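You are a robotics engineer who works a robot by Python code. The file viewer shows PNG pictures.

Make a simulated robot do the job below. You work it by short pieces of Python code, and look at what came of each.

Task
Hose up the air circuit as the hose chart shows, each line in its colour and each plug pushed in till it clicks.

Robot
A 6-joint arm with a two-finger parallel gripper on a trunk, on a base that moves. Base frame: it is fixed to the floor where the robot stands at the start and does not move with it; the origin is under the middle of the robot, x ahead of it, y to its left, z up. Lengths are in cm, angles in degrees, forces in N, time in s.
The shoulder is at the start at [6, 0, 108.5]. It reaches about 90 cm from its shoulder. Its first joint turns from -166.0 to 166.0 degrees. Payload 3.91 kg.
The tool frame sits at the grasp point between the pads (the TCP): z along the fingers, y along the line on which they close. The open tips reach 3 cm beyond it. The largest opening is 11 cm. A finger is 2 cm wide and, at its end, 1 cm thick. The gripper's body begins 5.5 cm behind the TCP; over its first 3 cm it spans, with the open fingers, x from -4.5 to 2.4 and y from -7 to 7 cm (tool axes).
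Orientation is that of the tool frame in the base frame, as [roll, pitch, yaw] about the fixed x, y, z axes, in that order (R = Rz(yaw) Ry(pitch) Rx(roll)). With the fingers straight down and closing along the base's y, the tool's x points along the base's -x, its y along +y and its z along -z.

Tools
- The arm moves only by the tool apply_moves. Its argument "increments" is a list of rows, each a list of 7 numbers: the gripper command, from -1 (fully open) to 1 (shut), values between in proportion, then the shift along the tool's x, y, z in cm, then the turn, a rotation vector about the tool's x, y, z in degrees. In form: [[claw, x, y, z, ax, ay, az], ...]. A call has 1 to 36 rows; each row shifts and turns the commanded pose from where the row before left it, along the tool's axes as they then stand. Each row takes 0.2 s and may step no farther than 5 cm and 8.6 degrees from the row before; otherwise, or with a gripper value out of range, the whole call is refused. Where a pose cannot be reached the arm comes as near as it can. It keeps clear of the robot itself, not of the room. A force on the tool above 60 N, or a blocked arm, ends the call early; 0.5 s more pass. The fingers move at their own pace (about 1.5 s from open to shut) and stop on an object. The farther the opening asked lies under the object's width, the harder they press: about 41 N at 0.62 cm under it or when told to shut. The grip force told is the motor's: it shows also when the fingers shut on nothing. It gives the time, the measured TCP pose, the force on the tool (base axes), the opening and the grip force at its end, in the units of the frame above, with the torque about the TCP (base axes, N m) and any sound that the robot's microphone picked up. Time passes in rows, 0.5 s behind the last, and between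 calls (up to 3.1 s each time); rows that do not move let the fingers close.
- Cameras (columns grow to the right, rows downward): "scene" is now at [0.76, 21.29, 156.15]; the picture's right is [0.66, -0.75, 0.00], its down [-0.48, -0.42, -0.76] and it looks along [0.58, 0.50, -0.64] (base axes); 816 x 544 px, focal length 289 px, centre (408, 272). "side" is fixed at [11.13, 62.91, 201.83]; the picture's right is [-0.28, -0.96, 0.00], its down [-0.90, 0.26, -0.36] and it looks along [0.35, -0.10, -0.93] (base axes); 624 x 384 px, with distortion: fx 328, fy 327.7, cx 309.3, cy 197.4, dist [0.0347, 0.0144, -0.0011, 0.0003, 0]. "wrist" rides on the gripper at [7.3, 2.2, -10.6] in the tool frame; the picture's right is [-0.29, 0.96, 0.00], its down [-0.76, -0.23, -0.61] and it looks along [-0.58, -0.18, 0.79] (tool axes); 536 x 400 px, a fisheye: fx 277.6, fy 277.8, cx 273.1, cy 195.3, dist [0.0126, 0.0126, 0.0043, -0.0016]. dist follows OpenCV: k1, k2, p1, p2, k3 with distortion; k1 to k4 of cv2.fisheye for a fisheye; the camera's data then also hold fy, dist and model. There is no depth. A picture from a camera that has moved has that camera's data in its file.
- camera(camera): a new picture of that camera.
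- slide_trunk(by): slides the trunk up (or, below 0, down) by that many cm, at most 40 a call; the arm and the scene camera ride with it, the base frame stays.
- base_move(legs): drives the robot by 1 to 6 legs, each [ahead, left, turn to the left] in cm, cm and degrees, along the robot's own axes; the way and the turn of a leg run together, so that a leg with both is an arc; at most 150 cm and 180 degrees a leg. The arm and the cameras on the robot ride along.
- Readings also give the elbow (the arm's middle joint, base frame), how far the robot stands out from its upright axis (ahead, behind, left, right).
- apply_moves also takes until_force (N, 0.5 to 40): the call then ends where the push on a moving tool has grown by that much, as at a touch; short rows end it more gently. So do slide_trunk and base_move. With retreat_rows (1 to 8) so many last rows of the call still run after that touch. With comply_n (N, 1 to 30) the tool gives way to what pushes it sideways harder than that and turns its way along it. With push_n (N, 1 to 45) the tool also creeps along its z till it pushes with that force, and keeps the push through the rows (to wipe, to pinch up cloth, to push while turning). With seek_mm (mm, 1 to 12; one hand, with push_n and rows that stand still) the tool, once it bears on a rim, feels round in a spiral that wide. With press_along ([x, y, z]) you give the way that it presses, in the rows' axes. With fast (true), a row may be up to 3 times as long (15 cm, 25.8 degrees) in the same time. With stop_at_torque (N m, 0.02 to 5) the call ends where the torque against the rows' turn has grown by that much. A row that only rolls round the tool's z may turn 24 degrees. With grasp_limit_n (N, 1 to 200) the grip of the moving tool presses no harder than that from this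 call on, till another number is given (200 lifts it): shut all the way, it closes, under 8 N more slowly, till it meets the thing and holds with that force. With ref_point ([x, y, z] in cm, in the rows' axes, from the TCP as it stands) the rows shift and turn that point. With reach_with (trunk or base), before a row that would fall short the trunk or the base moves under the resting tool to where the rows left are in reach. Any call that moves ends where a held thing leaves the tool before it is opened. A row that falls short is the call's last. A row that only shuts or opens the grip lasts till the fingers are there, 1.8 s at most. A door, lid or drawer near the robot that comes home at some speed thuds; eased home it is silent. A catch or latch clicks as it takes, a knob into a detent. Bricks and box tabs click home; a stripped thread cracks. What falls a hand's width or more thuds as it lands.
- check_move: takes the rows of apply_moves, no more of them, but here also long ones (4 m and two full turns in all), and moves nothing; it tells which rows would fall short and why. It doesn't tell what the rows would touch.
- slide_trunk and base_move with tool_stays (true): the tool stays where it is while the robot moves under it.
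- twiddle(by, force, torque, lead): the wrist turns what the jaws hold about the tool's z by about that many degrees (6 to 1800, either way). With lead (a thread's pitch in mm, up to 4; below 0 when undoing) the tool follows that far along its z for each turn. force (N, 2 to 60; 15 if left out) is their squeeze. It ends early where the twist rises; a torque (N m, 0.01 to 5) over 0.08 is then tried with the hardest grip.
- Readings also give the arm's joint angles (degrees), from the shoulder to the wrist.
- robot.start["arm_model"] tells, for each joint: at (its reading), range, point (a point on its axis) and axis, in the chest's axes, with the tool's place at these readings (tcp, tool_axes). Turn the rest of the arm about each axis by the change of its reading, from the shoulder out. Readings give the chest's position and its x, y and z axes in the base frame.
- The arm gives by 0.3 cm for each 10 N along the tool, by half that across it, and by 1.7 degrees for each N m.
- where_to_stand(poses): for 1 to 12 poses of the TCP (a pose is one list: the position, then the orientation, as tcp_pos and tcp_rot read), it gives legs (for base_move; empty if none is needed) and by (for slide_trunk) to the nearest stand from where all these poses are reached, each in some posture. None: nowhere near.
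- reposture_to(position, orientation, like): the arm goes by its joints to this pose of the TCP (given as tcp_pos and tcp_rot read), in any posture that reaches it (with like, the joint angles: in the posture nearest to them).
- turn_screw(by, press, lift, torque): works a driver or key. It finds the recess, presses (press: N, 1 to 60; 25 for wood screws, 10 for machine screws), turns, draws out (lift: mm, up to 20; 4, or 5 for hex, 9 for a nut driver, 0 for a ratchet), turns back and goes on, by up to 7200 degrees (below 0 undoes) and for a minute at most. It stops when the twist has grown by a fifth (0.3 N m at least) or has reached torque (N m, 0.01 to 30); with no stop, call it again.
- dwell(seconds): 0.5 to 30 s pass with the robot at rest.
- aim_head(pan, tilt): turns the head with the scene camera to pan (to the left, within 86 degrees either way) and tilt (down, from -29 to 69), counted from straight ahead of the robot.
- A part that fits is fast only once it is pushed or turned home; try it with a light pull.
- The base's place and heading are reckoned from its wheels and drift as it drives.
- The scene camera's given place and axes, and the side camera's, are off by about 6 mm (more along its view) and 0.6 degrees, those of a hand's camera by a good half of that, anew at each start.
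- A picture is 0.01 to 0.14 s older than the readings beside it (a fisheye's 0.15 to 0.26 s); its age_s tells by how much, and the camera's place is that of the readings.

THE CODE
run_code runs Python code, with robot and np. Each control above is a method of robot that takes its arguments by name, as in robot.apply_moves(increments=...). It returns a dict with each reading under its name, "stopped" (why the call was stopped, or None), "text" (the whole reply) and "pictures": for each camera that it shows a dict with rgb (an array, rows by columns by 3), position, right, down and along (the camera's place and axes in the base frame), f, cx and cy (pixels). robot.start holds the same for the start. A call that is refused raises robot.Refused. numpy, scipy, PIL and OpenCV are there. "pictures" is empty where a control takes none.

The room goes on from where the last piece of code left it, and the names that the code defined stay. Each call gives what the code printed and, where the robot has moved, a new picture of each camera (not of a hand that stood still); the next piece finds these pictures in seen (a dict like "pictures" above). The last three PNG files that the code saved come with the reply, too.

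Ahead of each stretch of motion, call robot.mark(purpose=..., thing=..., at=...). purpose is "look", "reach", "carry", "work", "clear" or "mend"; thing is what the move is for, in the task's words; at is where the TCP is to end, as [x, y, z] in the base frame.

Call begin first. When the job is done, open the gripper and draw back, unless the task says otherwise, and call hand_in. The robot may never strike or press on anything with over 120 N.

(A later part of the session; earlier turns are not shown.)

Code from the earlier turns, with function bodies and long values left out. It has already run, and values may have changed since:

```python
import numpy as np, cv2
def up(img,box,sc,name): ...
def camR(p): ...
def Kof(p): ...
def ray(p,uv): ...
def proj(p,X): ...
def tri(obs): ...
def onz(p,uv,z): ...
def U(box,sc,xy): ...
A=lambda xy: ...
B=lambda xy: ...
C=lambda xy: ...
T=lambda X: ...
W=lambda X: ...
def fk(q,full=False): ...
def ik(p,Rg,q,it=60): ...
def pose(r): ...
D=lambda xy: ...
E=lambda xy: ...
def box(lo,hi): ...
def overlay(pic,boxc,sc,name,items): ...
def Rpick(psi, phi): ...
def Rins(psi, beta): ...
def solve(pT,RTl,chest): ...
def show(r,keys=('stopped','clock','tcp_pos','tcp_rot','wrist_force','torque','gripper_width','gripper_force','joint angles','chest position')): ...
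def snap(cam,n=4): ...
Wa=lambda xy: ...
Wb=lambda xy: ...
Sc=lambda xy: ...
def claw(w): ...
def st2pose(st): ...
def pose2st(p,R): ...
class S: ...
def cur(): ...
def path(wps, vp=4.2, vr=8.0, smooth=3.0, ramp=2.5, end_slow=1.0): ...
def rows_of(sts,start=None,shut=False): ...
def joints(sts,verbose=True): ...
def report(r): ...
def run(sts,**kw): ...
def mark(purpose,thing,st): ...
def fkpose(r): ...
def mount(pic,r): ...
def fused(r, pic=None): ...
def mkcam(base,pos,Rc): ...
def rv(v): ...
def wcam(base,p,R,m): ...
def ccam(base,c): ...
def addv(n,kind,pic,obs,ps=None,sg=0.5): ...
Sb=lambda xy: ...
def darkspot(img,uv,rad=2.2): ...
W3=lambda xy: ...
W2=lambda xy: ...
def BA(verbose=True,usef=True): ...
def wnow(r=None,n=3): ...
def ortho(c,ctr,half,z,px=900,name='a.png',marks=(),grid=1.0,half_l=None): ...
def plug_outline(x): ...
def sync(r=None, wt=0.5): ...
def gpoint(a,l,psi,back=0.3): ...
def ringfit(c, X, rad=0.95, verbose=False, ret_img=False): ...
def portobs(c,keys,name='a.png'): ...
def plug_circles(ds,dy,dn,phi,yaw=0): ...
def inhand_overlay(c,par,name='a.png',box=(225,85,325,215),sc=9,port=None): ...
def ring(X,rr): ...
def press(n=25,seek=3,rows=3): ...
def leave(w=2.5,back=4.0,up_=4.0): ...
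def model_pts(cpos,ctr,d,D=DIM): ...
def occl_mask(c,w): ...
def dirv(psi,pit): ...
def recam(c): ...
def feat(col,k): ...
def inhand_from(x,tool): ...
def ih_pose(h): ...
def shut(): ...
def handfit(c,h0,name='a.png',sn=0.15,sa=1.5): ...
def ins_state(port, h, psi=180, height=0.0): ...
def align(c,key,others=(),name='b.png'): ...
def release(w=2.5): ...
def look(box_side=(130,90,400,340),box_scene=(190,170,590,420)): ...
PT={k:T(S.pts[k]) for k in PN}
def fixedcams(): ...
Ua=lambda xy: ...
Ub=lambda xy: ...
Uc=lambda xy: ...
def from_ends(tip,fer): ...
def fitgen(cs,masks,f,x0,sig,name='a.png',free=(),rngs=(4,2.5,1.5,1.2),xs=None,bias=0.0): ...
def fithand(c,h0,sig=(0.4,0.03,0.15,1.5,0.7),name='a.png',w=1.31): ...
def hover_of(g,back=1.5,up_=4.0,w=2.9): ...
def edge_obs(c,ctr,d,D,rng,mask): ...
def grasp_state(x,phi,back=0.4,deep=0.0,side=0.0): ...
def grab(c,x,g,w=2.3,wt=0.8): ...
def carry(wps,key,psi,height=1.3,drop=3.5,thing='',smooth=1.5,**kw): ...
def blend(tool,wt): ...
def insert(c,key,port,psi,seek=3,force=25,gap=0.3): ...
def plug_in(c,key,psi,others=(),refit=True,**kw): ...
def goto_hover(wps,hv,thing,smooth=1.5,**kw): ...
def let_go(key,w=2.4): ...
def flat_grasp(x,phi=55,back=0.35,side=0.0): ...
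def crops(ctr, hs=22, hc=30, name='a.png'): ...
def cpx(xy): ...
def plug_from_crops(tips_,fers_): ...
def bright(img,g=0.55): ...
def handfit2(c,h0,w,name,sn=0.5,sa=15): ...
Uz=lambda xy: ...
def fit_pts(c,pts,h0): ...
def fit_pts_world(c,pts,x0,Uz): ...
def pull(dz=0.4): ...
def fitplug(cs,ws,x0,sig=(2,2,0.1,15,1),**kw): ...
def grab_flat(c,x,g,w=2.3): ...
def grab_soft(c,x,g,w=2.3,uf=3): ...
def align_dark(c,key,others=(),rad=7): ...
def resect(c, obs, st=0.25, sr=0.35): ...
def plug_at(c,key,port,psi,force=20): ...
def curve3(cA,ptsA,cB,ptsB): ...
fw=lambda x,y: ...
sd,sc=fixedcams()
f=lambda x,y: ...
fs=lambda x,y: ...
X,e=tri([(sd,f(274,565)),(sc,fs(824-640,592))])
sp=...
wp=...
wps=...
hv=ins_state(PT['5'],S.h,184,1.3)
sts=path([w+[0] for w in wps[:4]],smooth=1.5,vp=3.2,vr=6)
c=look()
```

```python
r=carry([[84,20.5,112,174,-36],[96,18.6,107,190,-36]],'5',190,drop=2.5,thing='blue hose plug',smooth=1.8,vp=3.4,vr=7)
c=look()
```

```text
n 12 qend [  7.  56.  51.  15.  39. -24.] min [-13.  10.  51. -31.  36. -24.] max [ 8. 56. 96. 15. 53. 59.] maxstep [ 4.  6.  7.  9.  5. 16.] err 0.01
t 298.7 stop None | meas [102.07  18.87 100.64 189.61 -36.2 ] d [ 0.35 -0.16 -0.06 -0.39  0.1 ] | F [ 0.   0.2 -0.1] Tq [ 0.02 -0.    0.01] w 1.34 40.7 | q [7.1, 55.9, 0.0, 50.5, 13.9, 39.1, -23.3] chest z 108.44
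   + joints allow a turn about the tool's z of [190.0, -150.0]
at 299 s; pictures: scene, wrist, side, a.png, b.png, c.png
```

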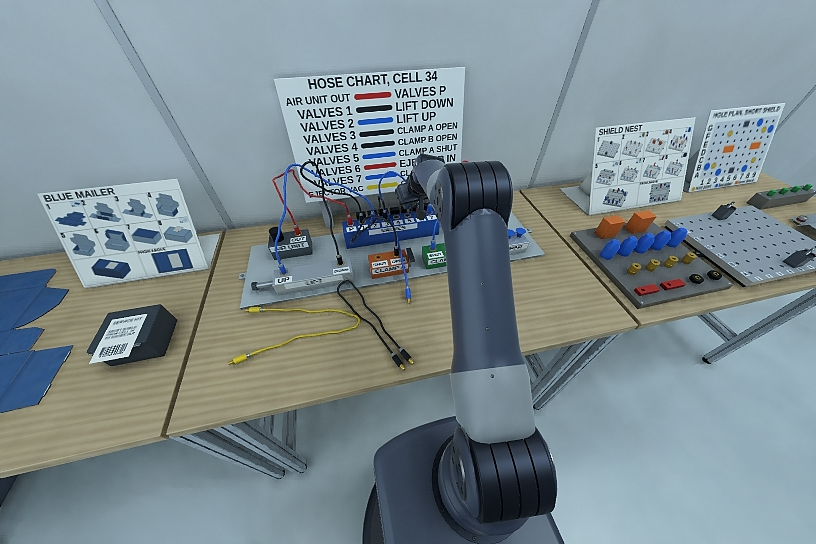

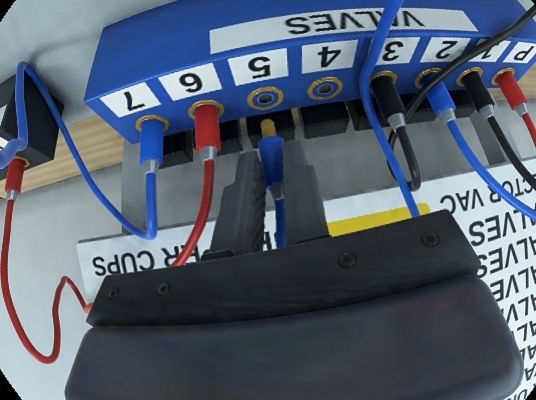

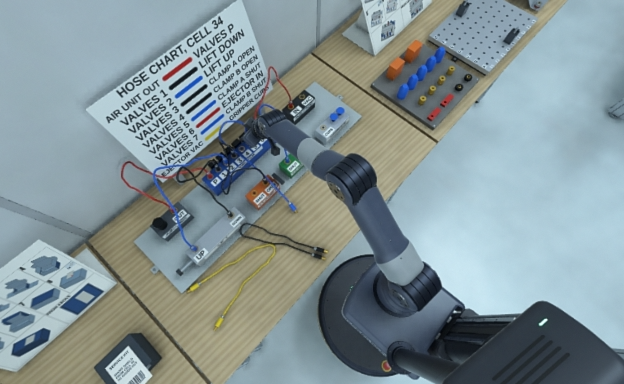

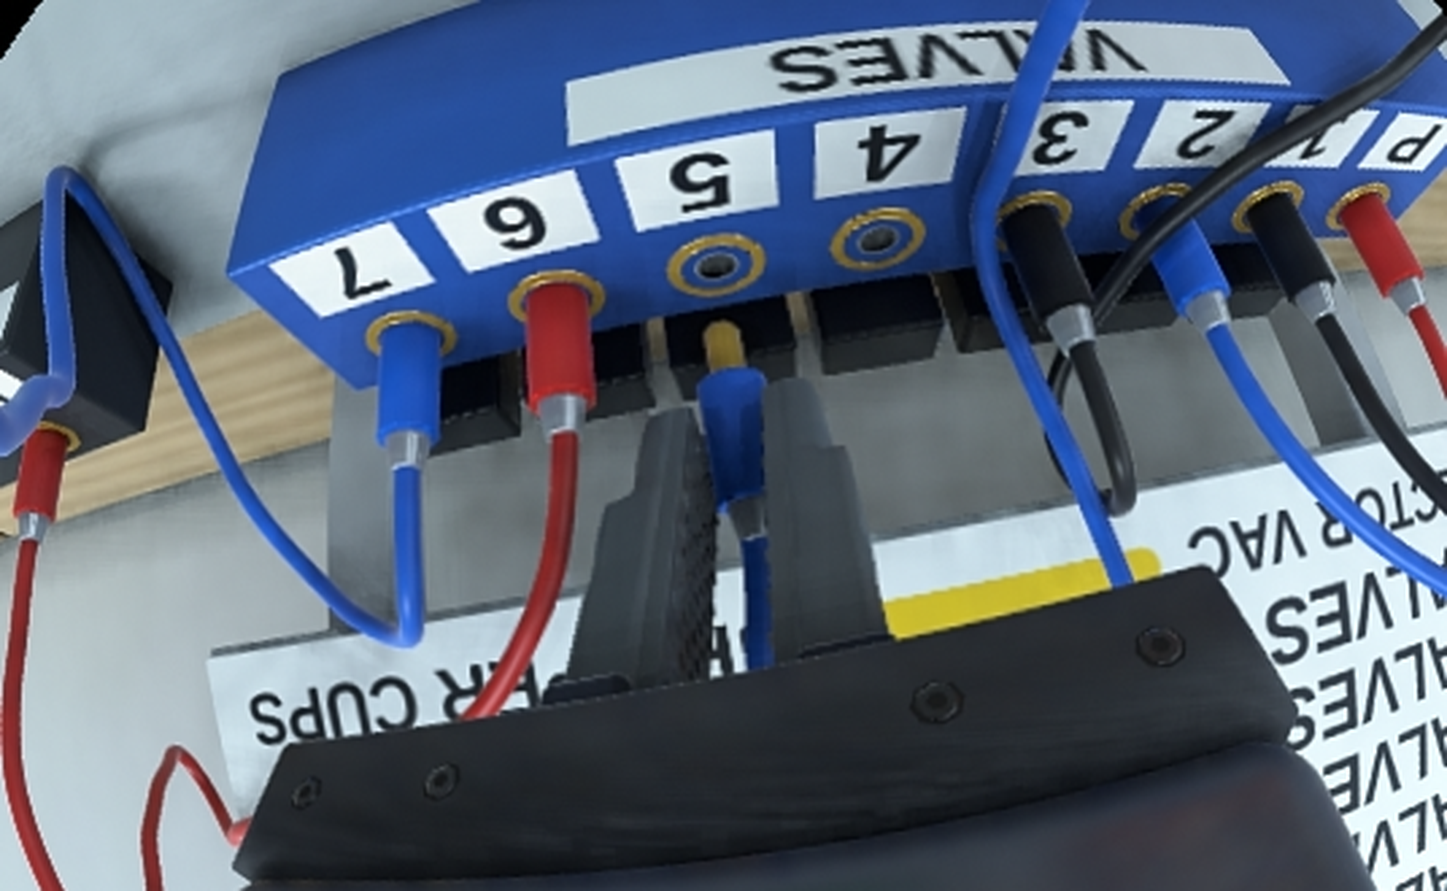

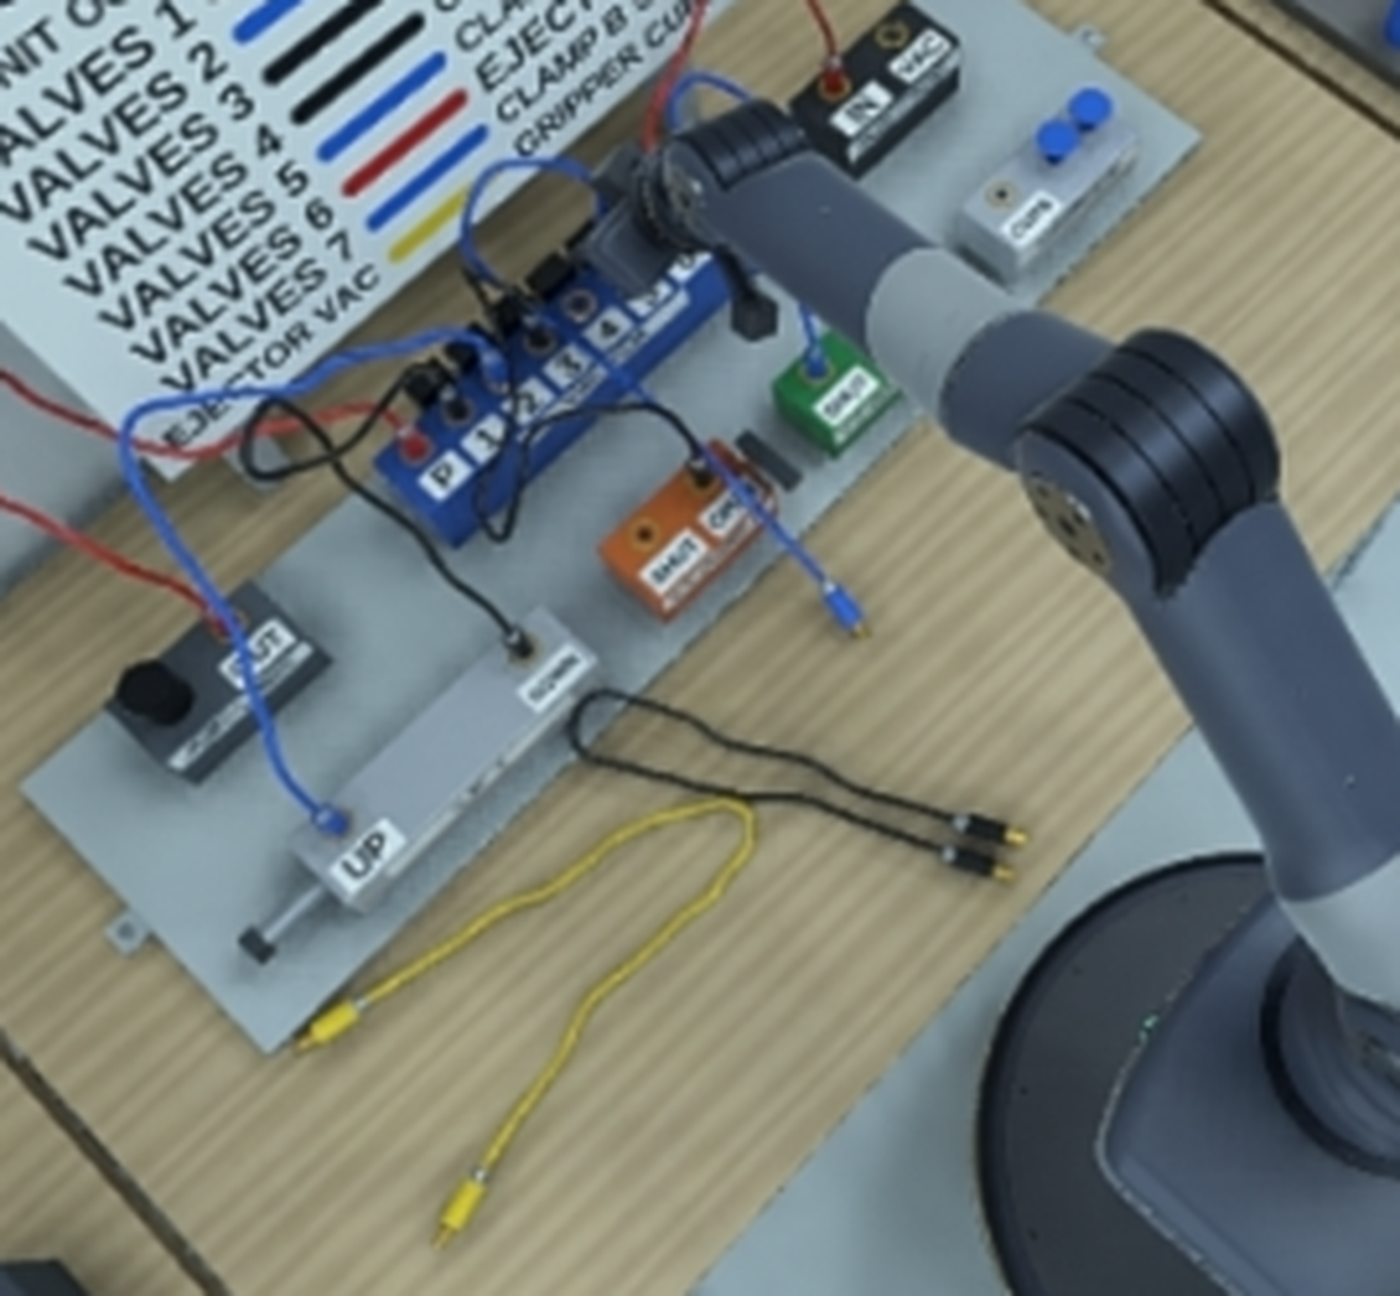

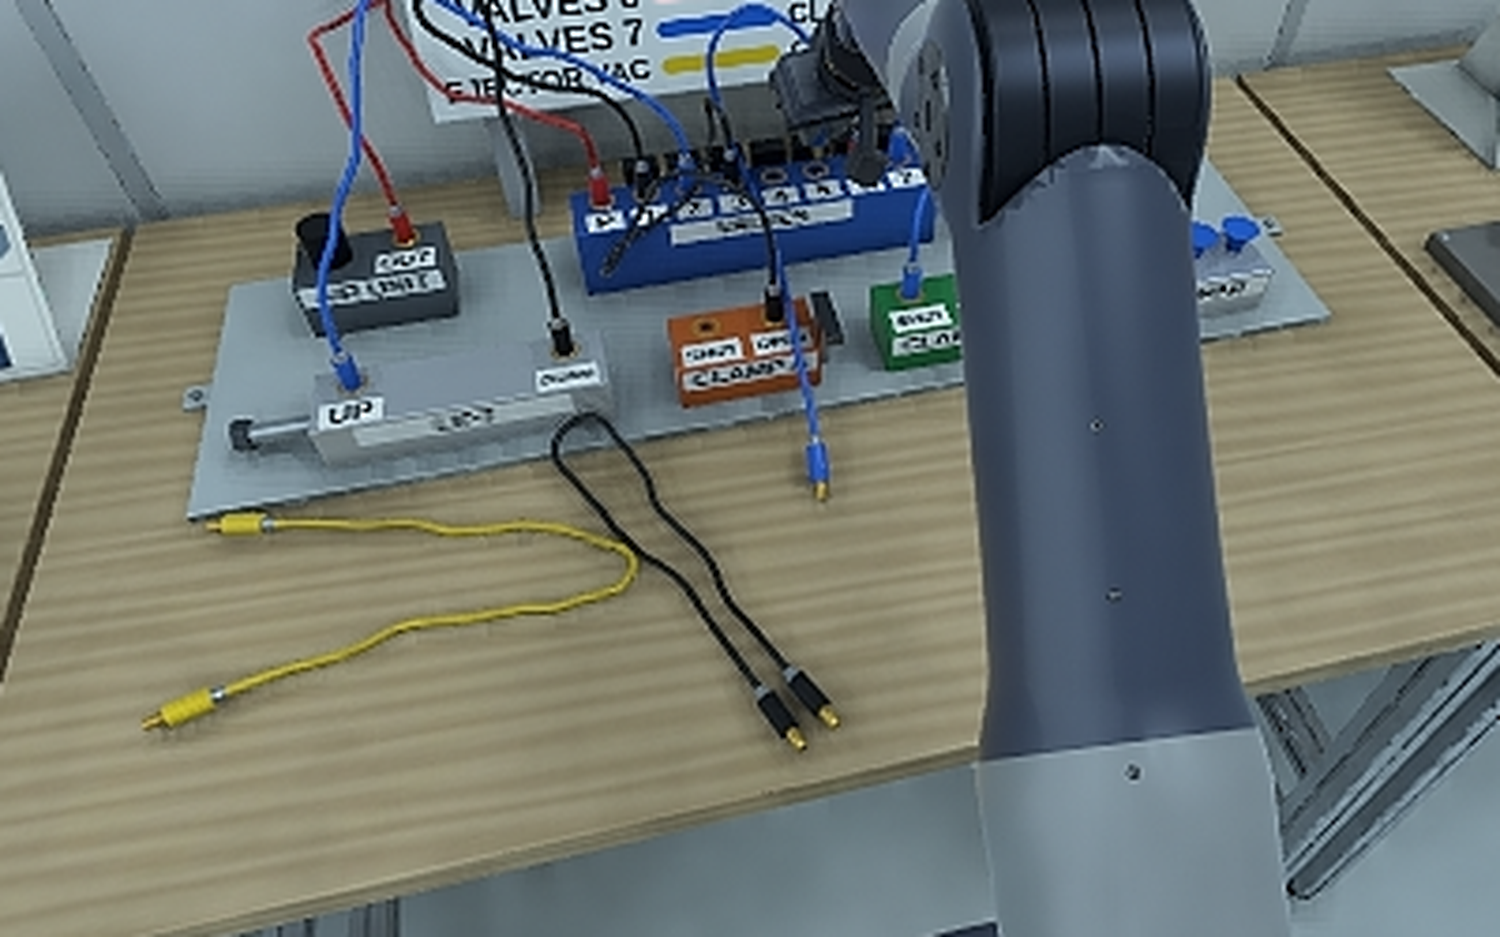

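```python
c=wnow()
ok=plug_in(c,'5',190,others=('4',),force=20);print(ok,S.h.round(2))
c=look()
crops([71,24,89.5],hs=18,hc=24,name='d.png')
```

```text
fit [ 0.417 -0.032  0.084 53.494  0.004 -0.089] +- [0.027 0.01  0.048 0.528 0.226 0.09 ] pts [39]
5 [265.8  98.3] [-0.26  0.06] 60.0 0.99
4 [324.7  88.4] [-0.29 -0.1 ] 59.3 1.0
port shift [-0.03  0.06 -0.18]
corr [-0.3   0.18 -1.07  0.32 -0.31]
t 300.1 stop None | meas [101.58  19.08  99.6  189.99 -36.7 ] d [-0.12  0.    0.05 -0.01 -0.19] | F [ 0.3 -0.3 -1. ] Tq [ 0.06 -0.02  0.02] w 1.34 41.1 | q [7.2, 55.8, 0.0, 53.0, 16.0, 36.5, -25.7] chest z 108.44
   + joints allow a turn about the tool's z of [190.0, -140.0]
t 304.3 stop stopped in row 3: it sank and bears again, or is held from two sides; the commanded pose is now the measured one | meas [101.54  18.93  98.   190.87 -39.3 ] d [-0.15 -0.15 -1.55  0.87 -2.8 ] | F [-2.8 -1.2  2.9] Tq [-0.02  0.13 -0.01] w 1.34 41.4 | q [7.8, 56.5, 0.0, 55.8, 21.6, 31.6, -31.6] chest z 108.41
   + mean force [-0.59, 0.11, 6.58]
   + joints allow a turn about the tool's z of [200.0, -140.0]
   + the tool went since the first touch [-0.06, -0.12, -0.68]
   + heard snap
   + stopped in row 3 it sank and bears again, or is held from two sides; the commanded pose is now the measured one
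depth 1.25 lateral [-0.15 -0.15] heard snap
t 304.9 stop None | meas [101.55  18.94  98.01 190.77 -38.8 ] d [ 0.01  0.01 -0.32 -0.11  0.5 ] | F [-4.  -1.  -2.9] Tq [-0.    0.17  0.  ] w 1.34 40.9 | q [7.6, 56.5, 0.0, 55.6, 20.4, 31.7, -30.8] chest z 108.43
   + joints allow a turn about the tool's z of [200.0, -140.0]
PULL rose 0.0 Fz -2.9
True [ 0.42 -0.03  0.08 53.49  0.  ]
at 305 s; pictures: scene, wrist, side, b.png, c.png, d.png
```

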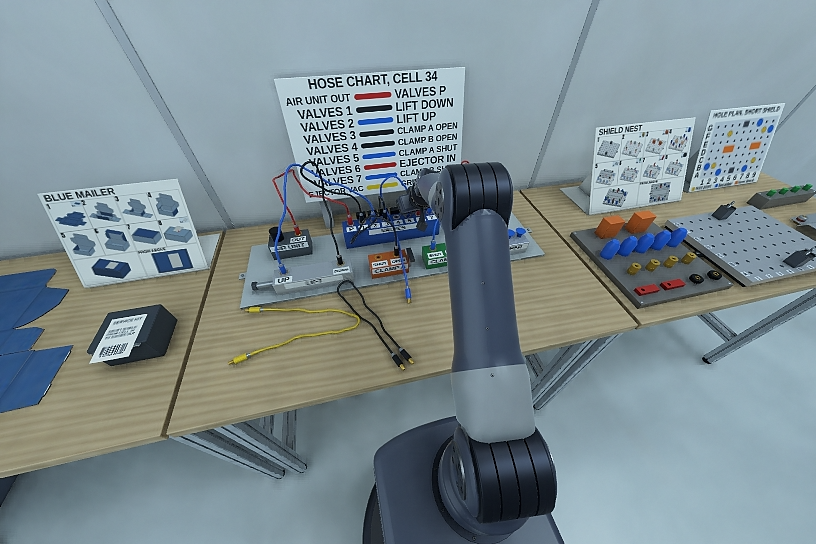

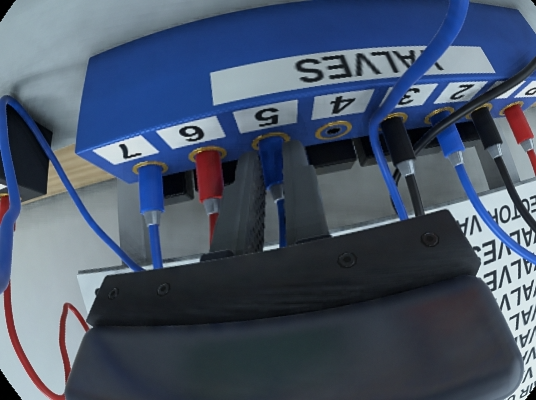

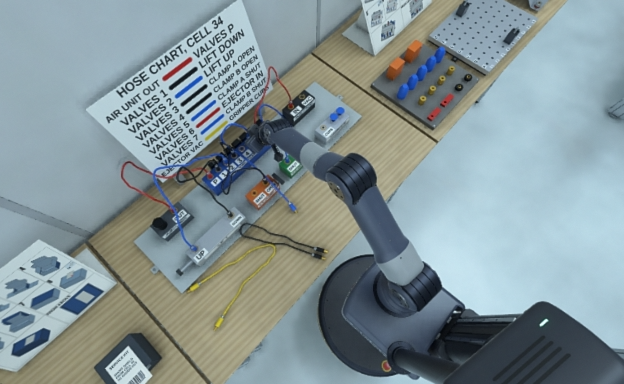

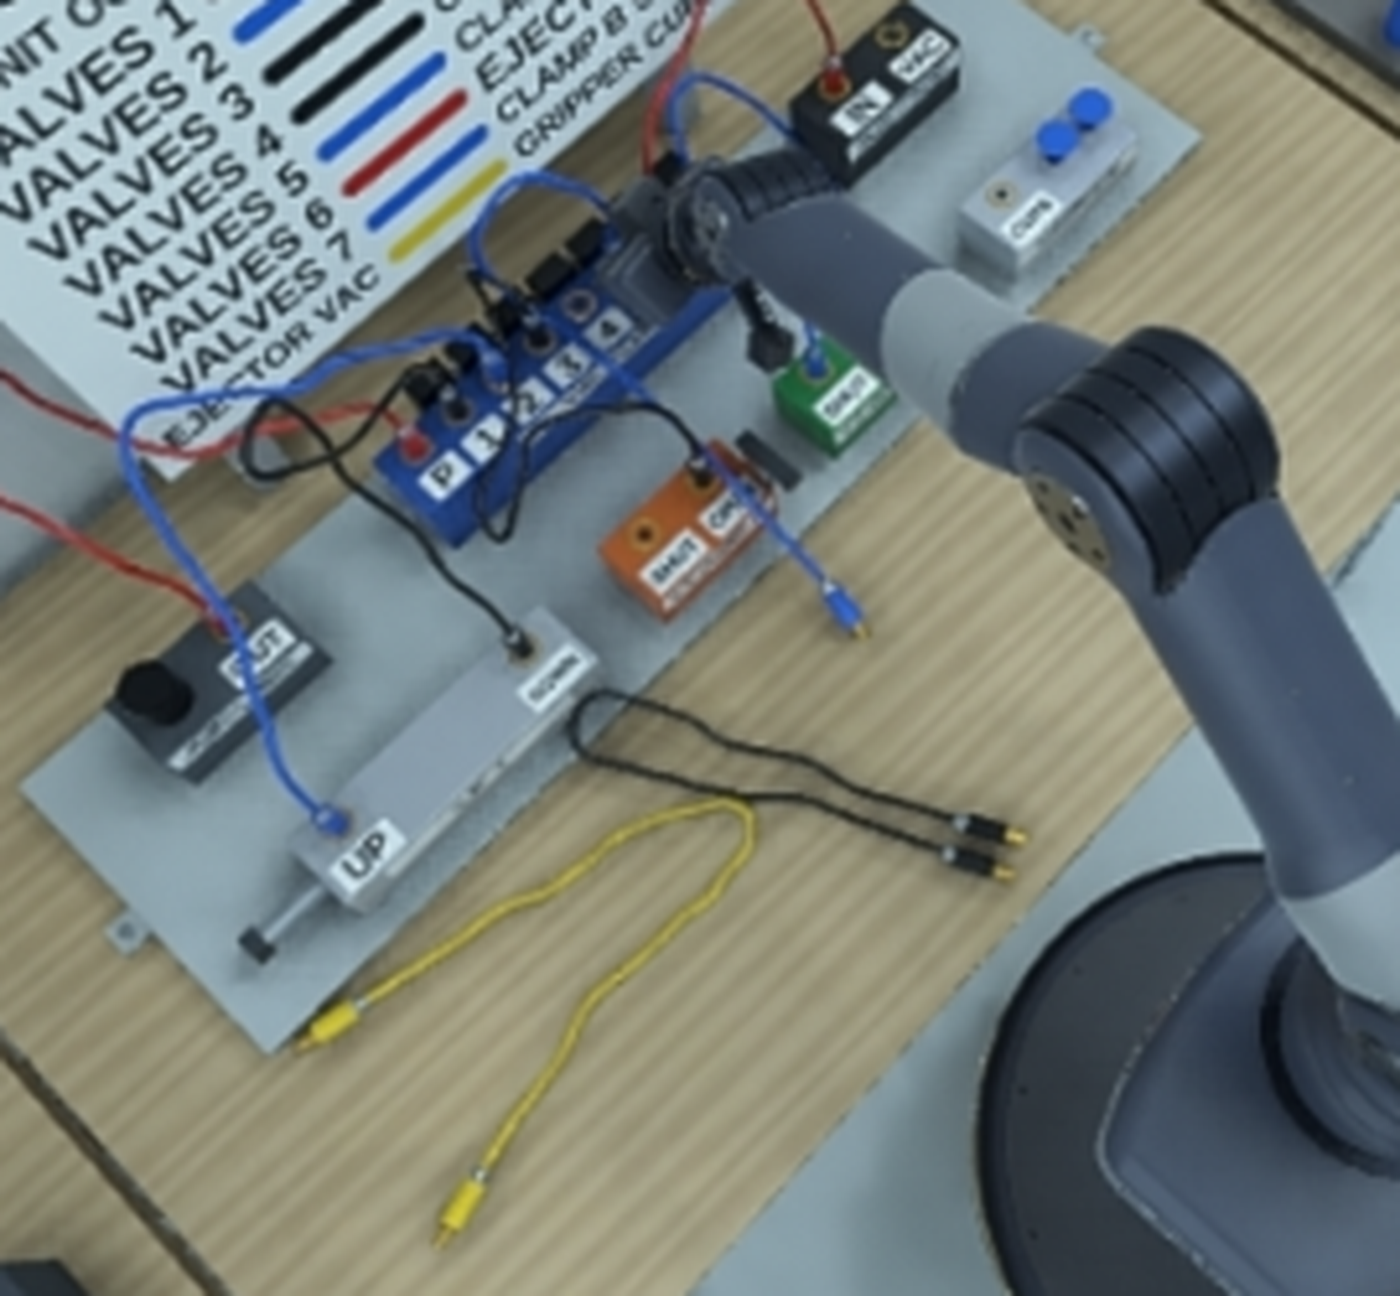

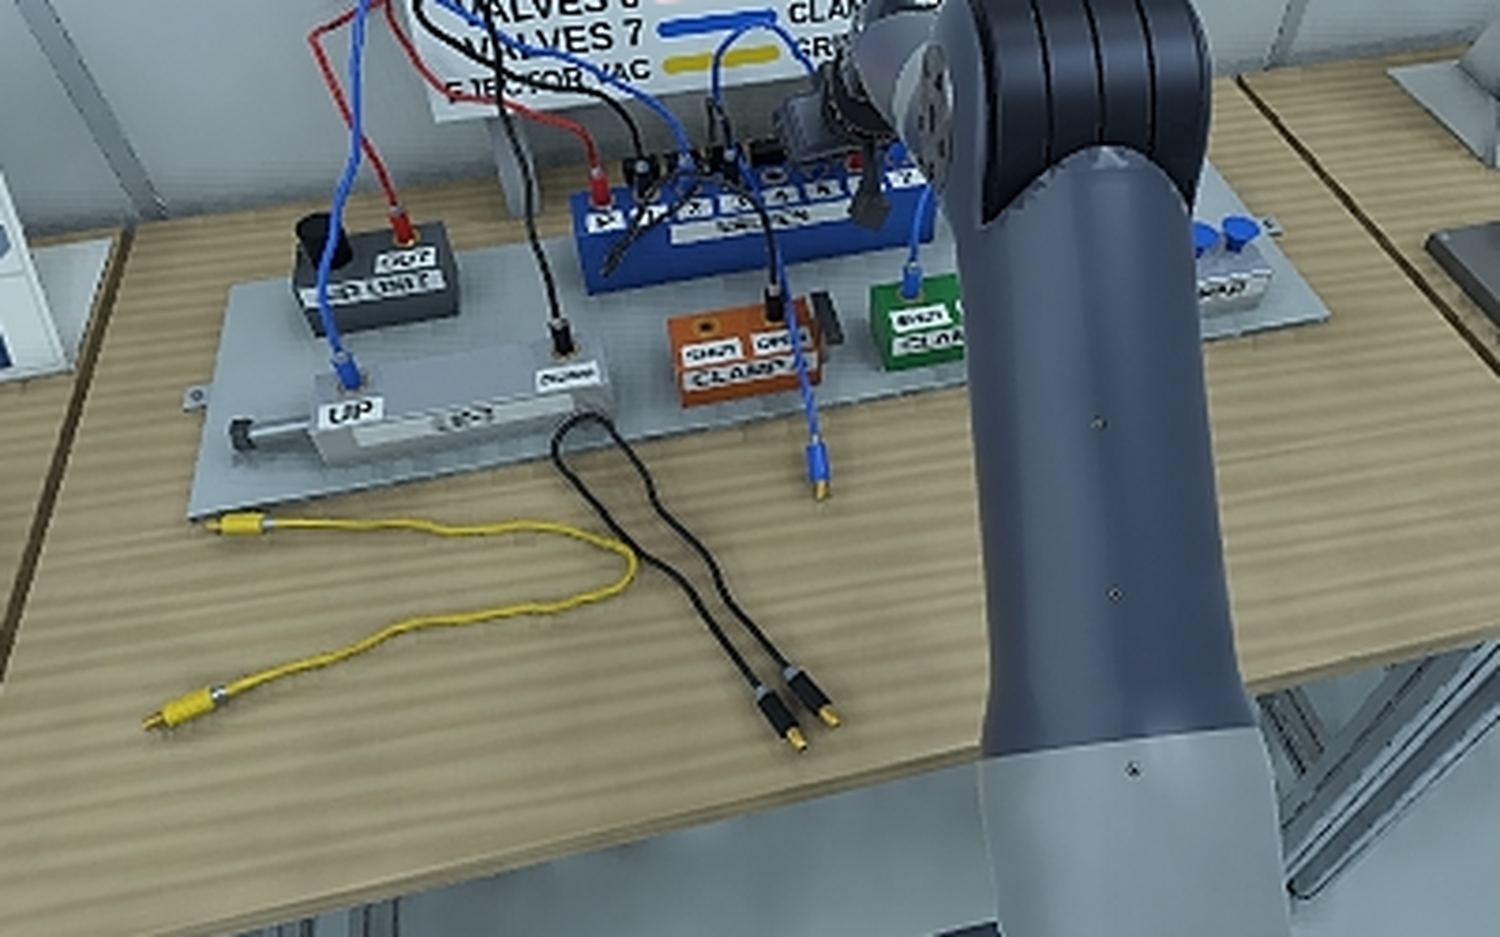

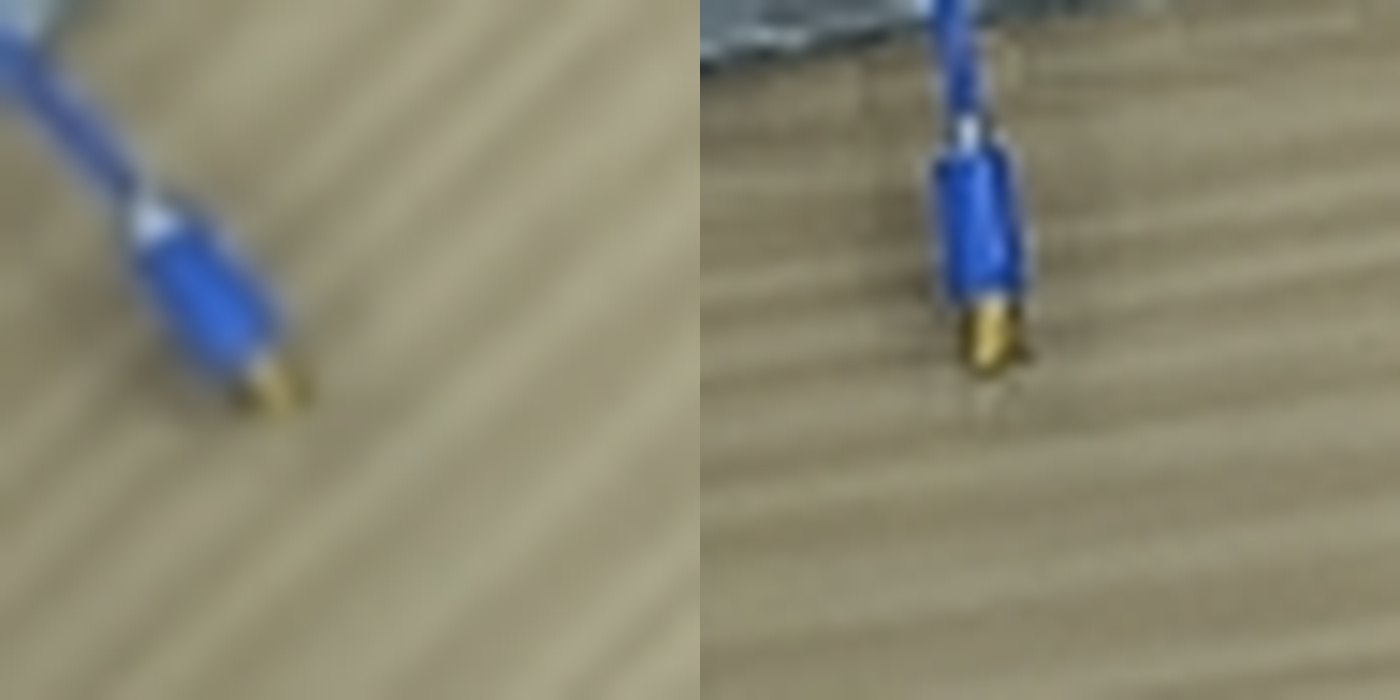

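```python
sd,sc=fixedcams();k=1400/270
f=lambda x,y:(130+x/k-.5,90+y/k-.5)
tp=onz(sd,f(1026,838),88.8);fr=onz(sd,f(961,822),88.8);x0,L=from_ends(tp,fr);print(x0.round(2),L)
x0=list(x0);x0[2]=88.8;x0[4]=0
S.col='black'
g=flat_grasp(x0,52);hv=hover_of(g,2.0,4.0,w=2.4)
lv=leave(2.2,3,4);lv[1]+=0.4
wps=[lv,[91,20,109,190,-30,2.4],[78,22,108,194,-4,2.4],[64,28,100,202,34,2.4]]
Q=joints(path(wps+[hv,g+[2.6]],smooth=1.5))
assert np.abs(Q[:,4]).max()<112
let_go('5',2.2)
r=goto_hover(wps,hv,'last black hose plug')
c=look()
x=fitplug([c],[2.4],x0=x0,sig=(2,2,0.1,15,1),name='d.png')
```

```text
[ 56.22  29.42  88.8  209.12   0.  ] 4.487325996789272
n 18 qend [-18.  55.  87.  -7.  89.  -6.] min [-19.  30.  56.  -7.  32. -31.] max [ 8. 56. 87. 21. 95. -6.] maxstep [3. 5. 4. 4. 8. 4.] err 0.0
t 305.9 stop None | meas [101.54  19.05  98.02 190.79 -38.9 ] d [-0.01  0.12 -0.3  -0.08  0.4 ] | F [-0.5 -0.1 -0.8] Tq [ 0.02  0.03 -0.02] w 2.25 0.0 | q [7.6, 56.5, 0.0, 55.5, 20.3, 32.0, -30.7] chest z 108.44
   + mean force [0.03, 0.33, -0.16]
   + joints allow a turn about the tool's z of [200.0, -140.0]
n 17 qend [-19.  52.  84.  -7.  96.  -6.] min [-19.  30.  56.  -7.  32. -31.] max [ 8. 56. 84. 20. 96. -6.] maxstep [3. 5. 4. 4. 8. 4.] err 0.0
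t 310.4 stop None | meas [ 58.15  30.67  92.53 209.19  51.7 ] d [-0.12  0.1  -0.16  0.06 -0.3 ] | F [0.3 0.2 0. ] Tq [-0.    0.01  0.  ] w 2.45 0.0 | q [-18.9, 51.7, 0.0, 83.8, -6.8, 95.6, -6.1] chest z 108.48
   + joints allow a turn about the tool's z of [170.0, -160.0]
fit [ 56.422  29.606  88.788 206.748   0.13    0.   ] +- [0.028 0.031 0.082 0.379 0.615 0.001] pts [52]
at 310 s; pictures: scene, wrist, side, b.png, c.png, d.png
```

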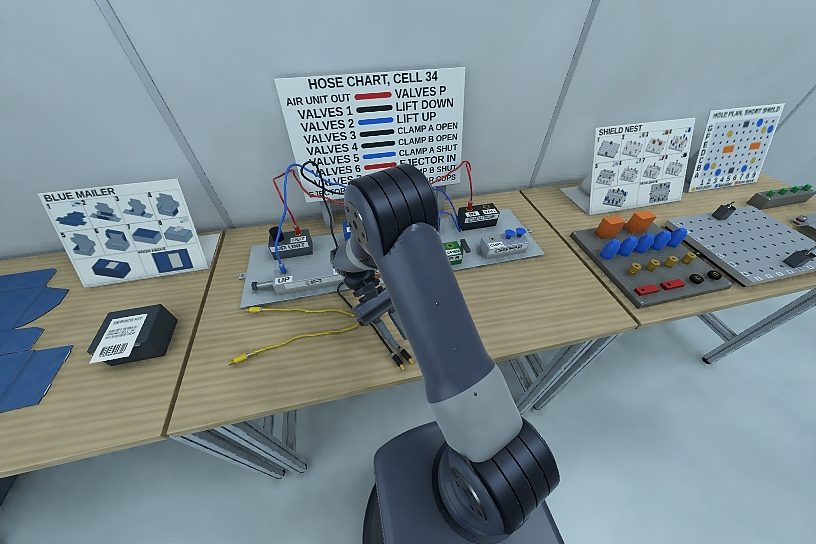

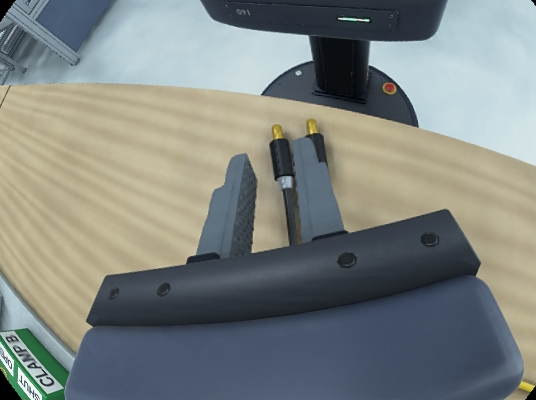

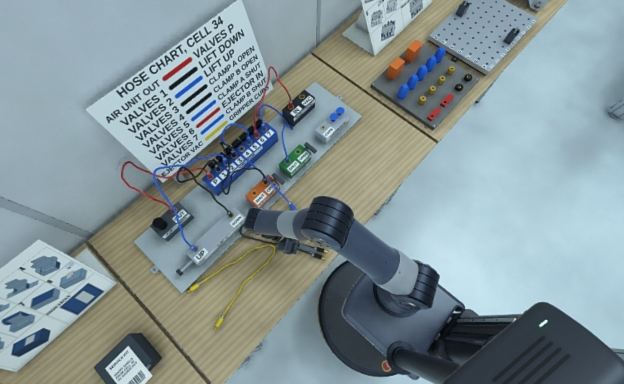

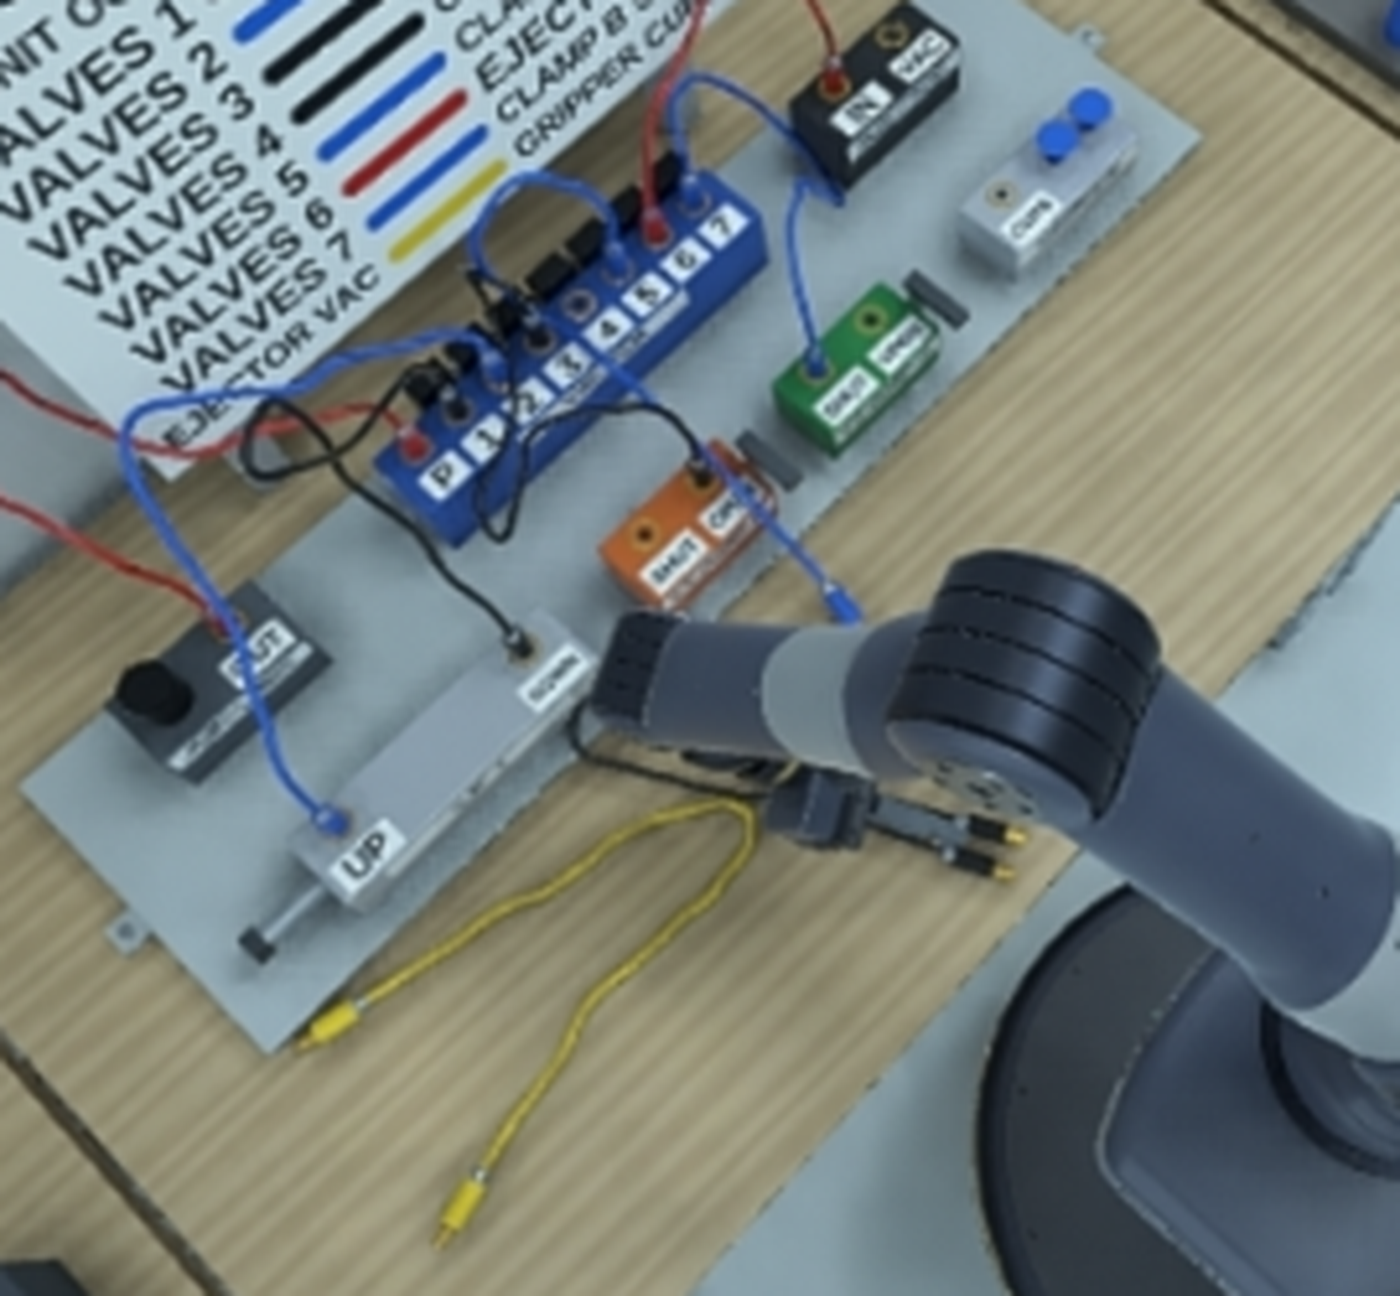

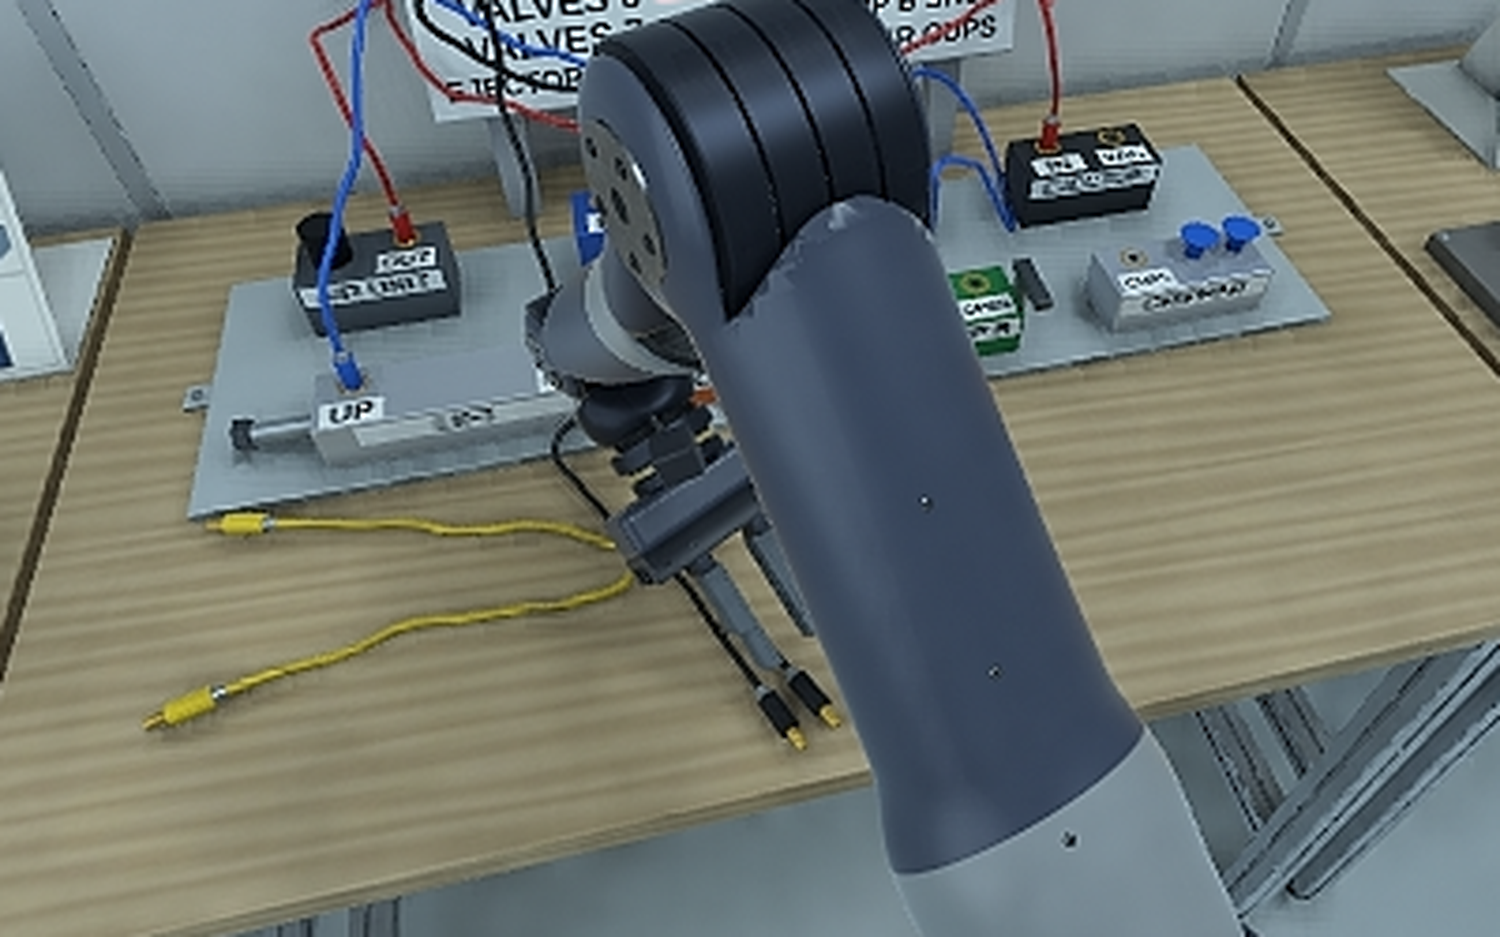

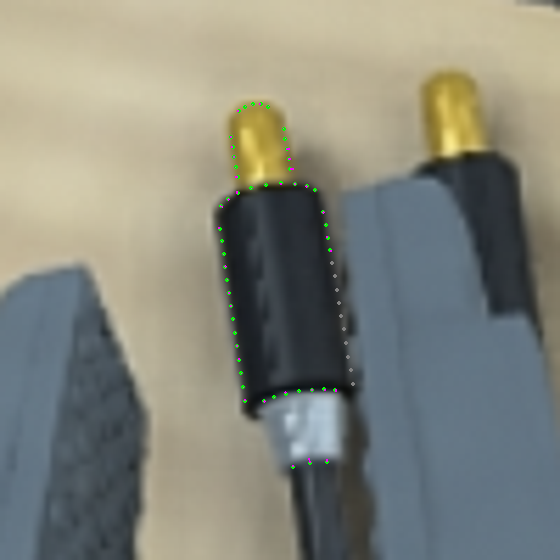

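```python
a=T(onz(c,(311,123),88.8));b=T(onz(c,(277,129),88.8));y=np.array([-np.sin(np.radians(x[3])),np.cos(np.radians(x[3])),0]);sp=(b-a)@y;print('spacing',sp)
w=2.1;side=w/2+0.5-sp/2;print(side)
g=flat_grasp(x,52,back=0.45,side=float(np.clip(side,0,0.2)))
r=grab_flat(c,x,g,w=w)
c=wnow();S.h[1]=0;S.h=handfit(c,S.h,name='a.png');up(c['rgb'],(180,60,380,260),5,'b.png')
for psi in (145,195,205):
    hv=ins_state(PT['BO'],S.h,psi,1.3);e=ins_state(PT['BO'],S.h,psi,-1.5);e[4]-=3
    joints(path([[57,29.5,96,207,45,0],[68,20,112,(207+psi)/2,-5,0],hv+[0],e+[0]],smooth=1))
```

```text
spacing 2.5478239908428244
0.27608800457858784
t 311.3 stop None | meas [ 56.95  29.71  88.9  206.53  52.  ] d [ 0.04  0.08 -0.24 -0.22  0.  ] | F [0.6 0.4 1. ] Tq [-0.03  0.02  0.03] w 2.16 0.0 | q [-17.3, 55.1, 0.0, 86.1, -6.2, 90.4, -4.9] chest z 108.48
   + joints allow a turn about the tool's z of [170.0, -160.0]
t 312.8 stop stopped in row 5: the force on the tool changed by as much as was asked; the commanded pose now lies on the row's line, as far along as the tool got | meas [ 57.07  29.59  88.64 206.63  52.1 ] d [ 0.15 -0.04  0.45 -0.12  0.1 ] | F [-0.6  0.3  2.6] Tq [-0.    0.09 -0.04] w 2.17 0.3 | q [-17.2, 55.8, 0.0, 85.6, -6.3, 90.3, -5.0] chest z 108.48
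   + joints allow a turn about the tool's z of [170.0, -160.0]
   + stopped in row 5 the force on the tool changed by as much as was asked; the commanded pose now lies on the row's line, as far along as the tool got
t 313.3 stop None | meas [ 57.24  29.67  88.66 206.53  52.2 ] d [ 0.17  0.08  0.02 -0.1   0.1 ] | F [-0.4 -0.3  3.2] Tq [-0.04  0.09 -0.02] w 1.31 40.8 | q [-17.1, 55.9, 0.0, 85.4, -6.3, 90.5, -5.0] chest z 108.48
   + mean force [-0.23, 0.13, 1.75]
   + joints allow a turn about the tool's z of [170.0, -160.0]
h geom [ 0.67  0.    0.13 52.07  0.  ]
fit [ 0.745 -0.011  0.007 51.464  0.172  0.111] +- [0.034 0.012 0.075 0.607 0.201 0.086] pts [44]
n 18 qend [  8.  43.  89. -61.  21.  82.] min [-17.  13.  85. -61.  21.  -7.] max [ 9. 56. 92.  0. 92. 82.] maxstep [ 4.  8.  3. 16. 10. 20.] err 0.01
n 17 qend [ 24.  44.  87.  61.  28. -88.] min [-17.  13.  85.  -7.  28. -88.] max [24. 56. 92. 61. 91. -5.] maxstep [ 4.  8.  2. 12.  8. 13.] err 0.01
n 17 qend [ 26.  46.  83.  58.  37. -93.] min [-17.  13.  81.  -7.  37. -93.] max [26. 56. 92. 58. 91. -5.] maxstep [ 4.  8.  3. 10.  8. 11.] err 0.0
at 313 s; pictures: scene, wrist, side, a.png, b.png
```

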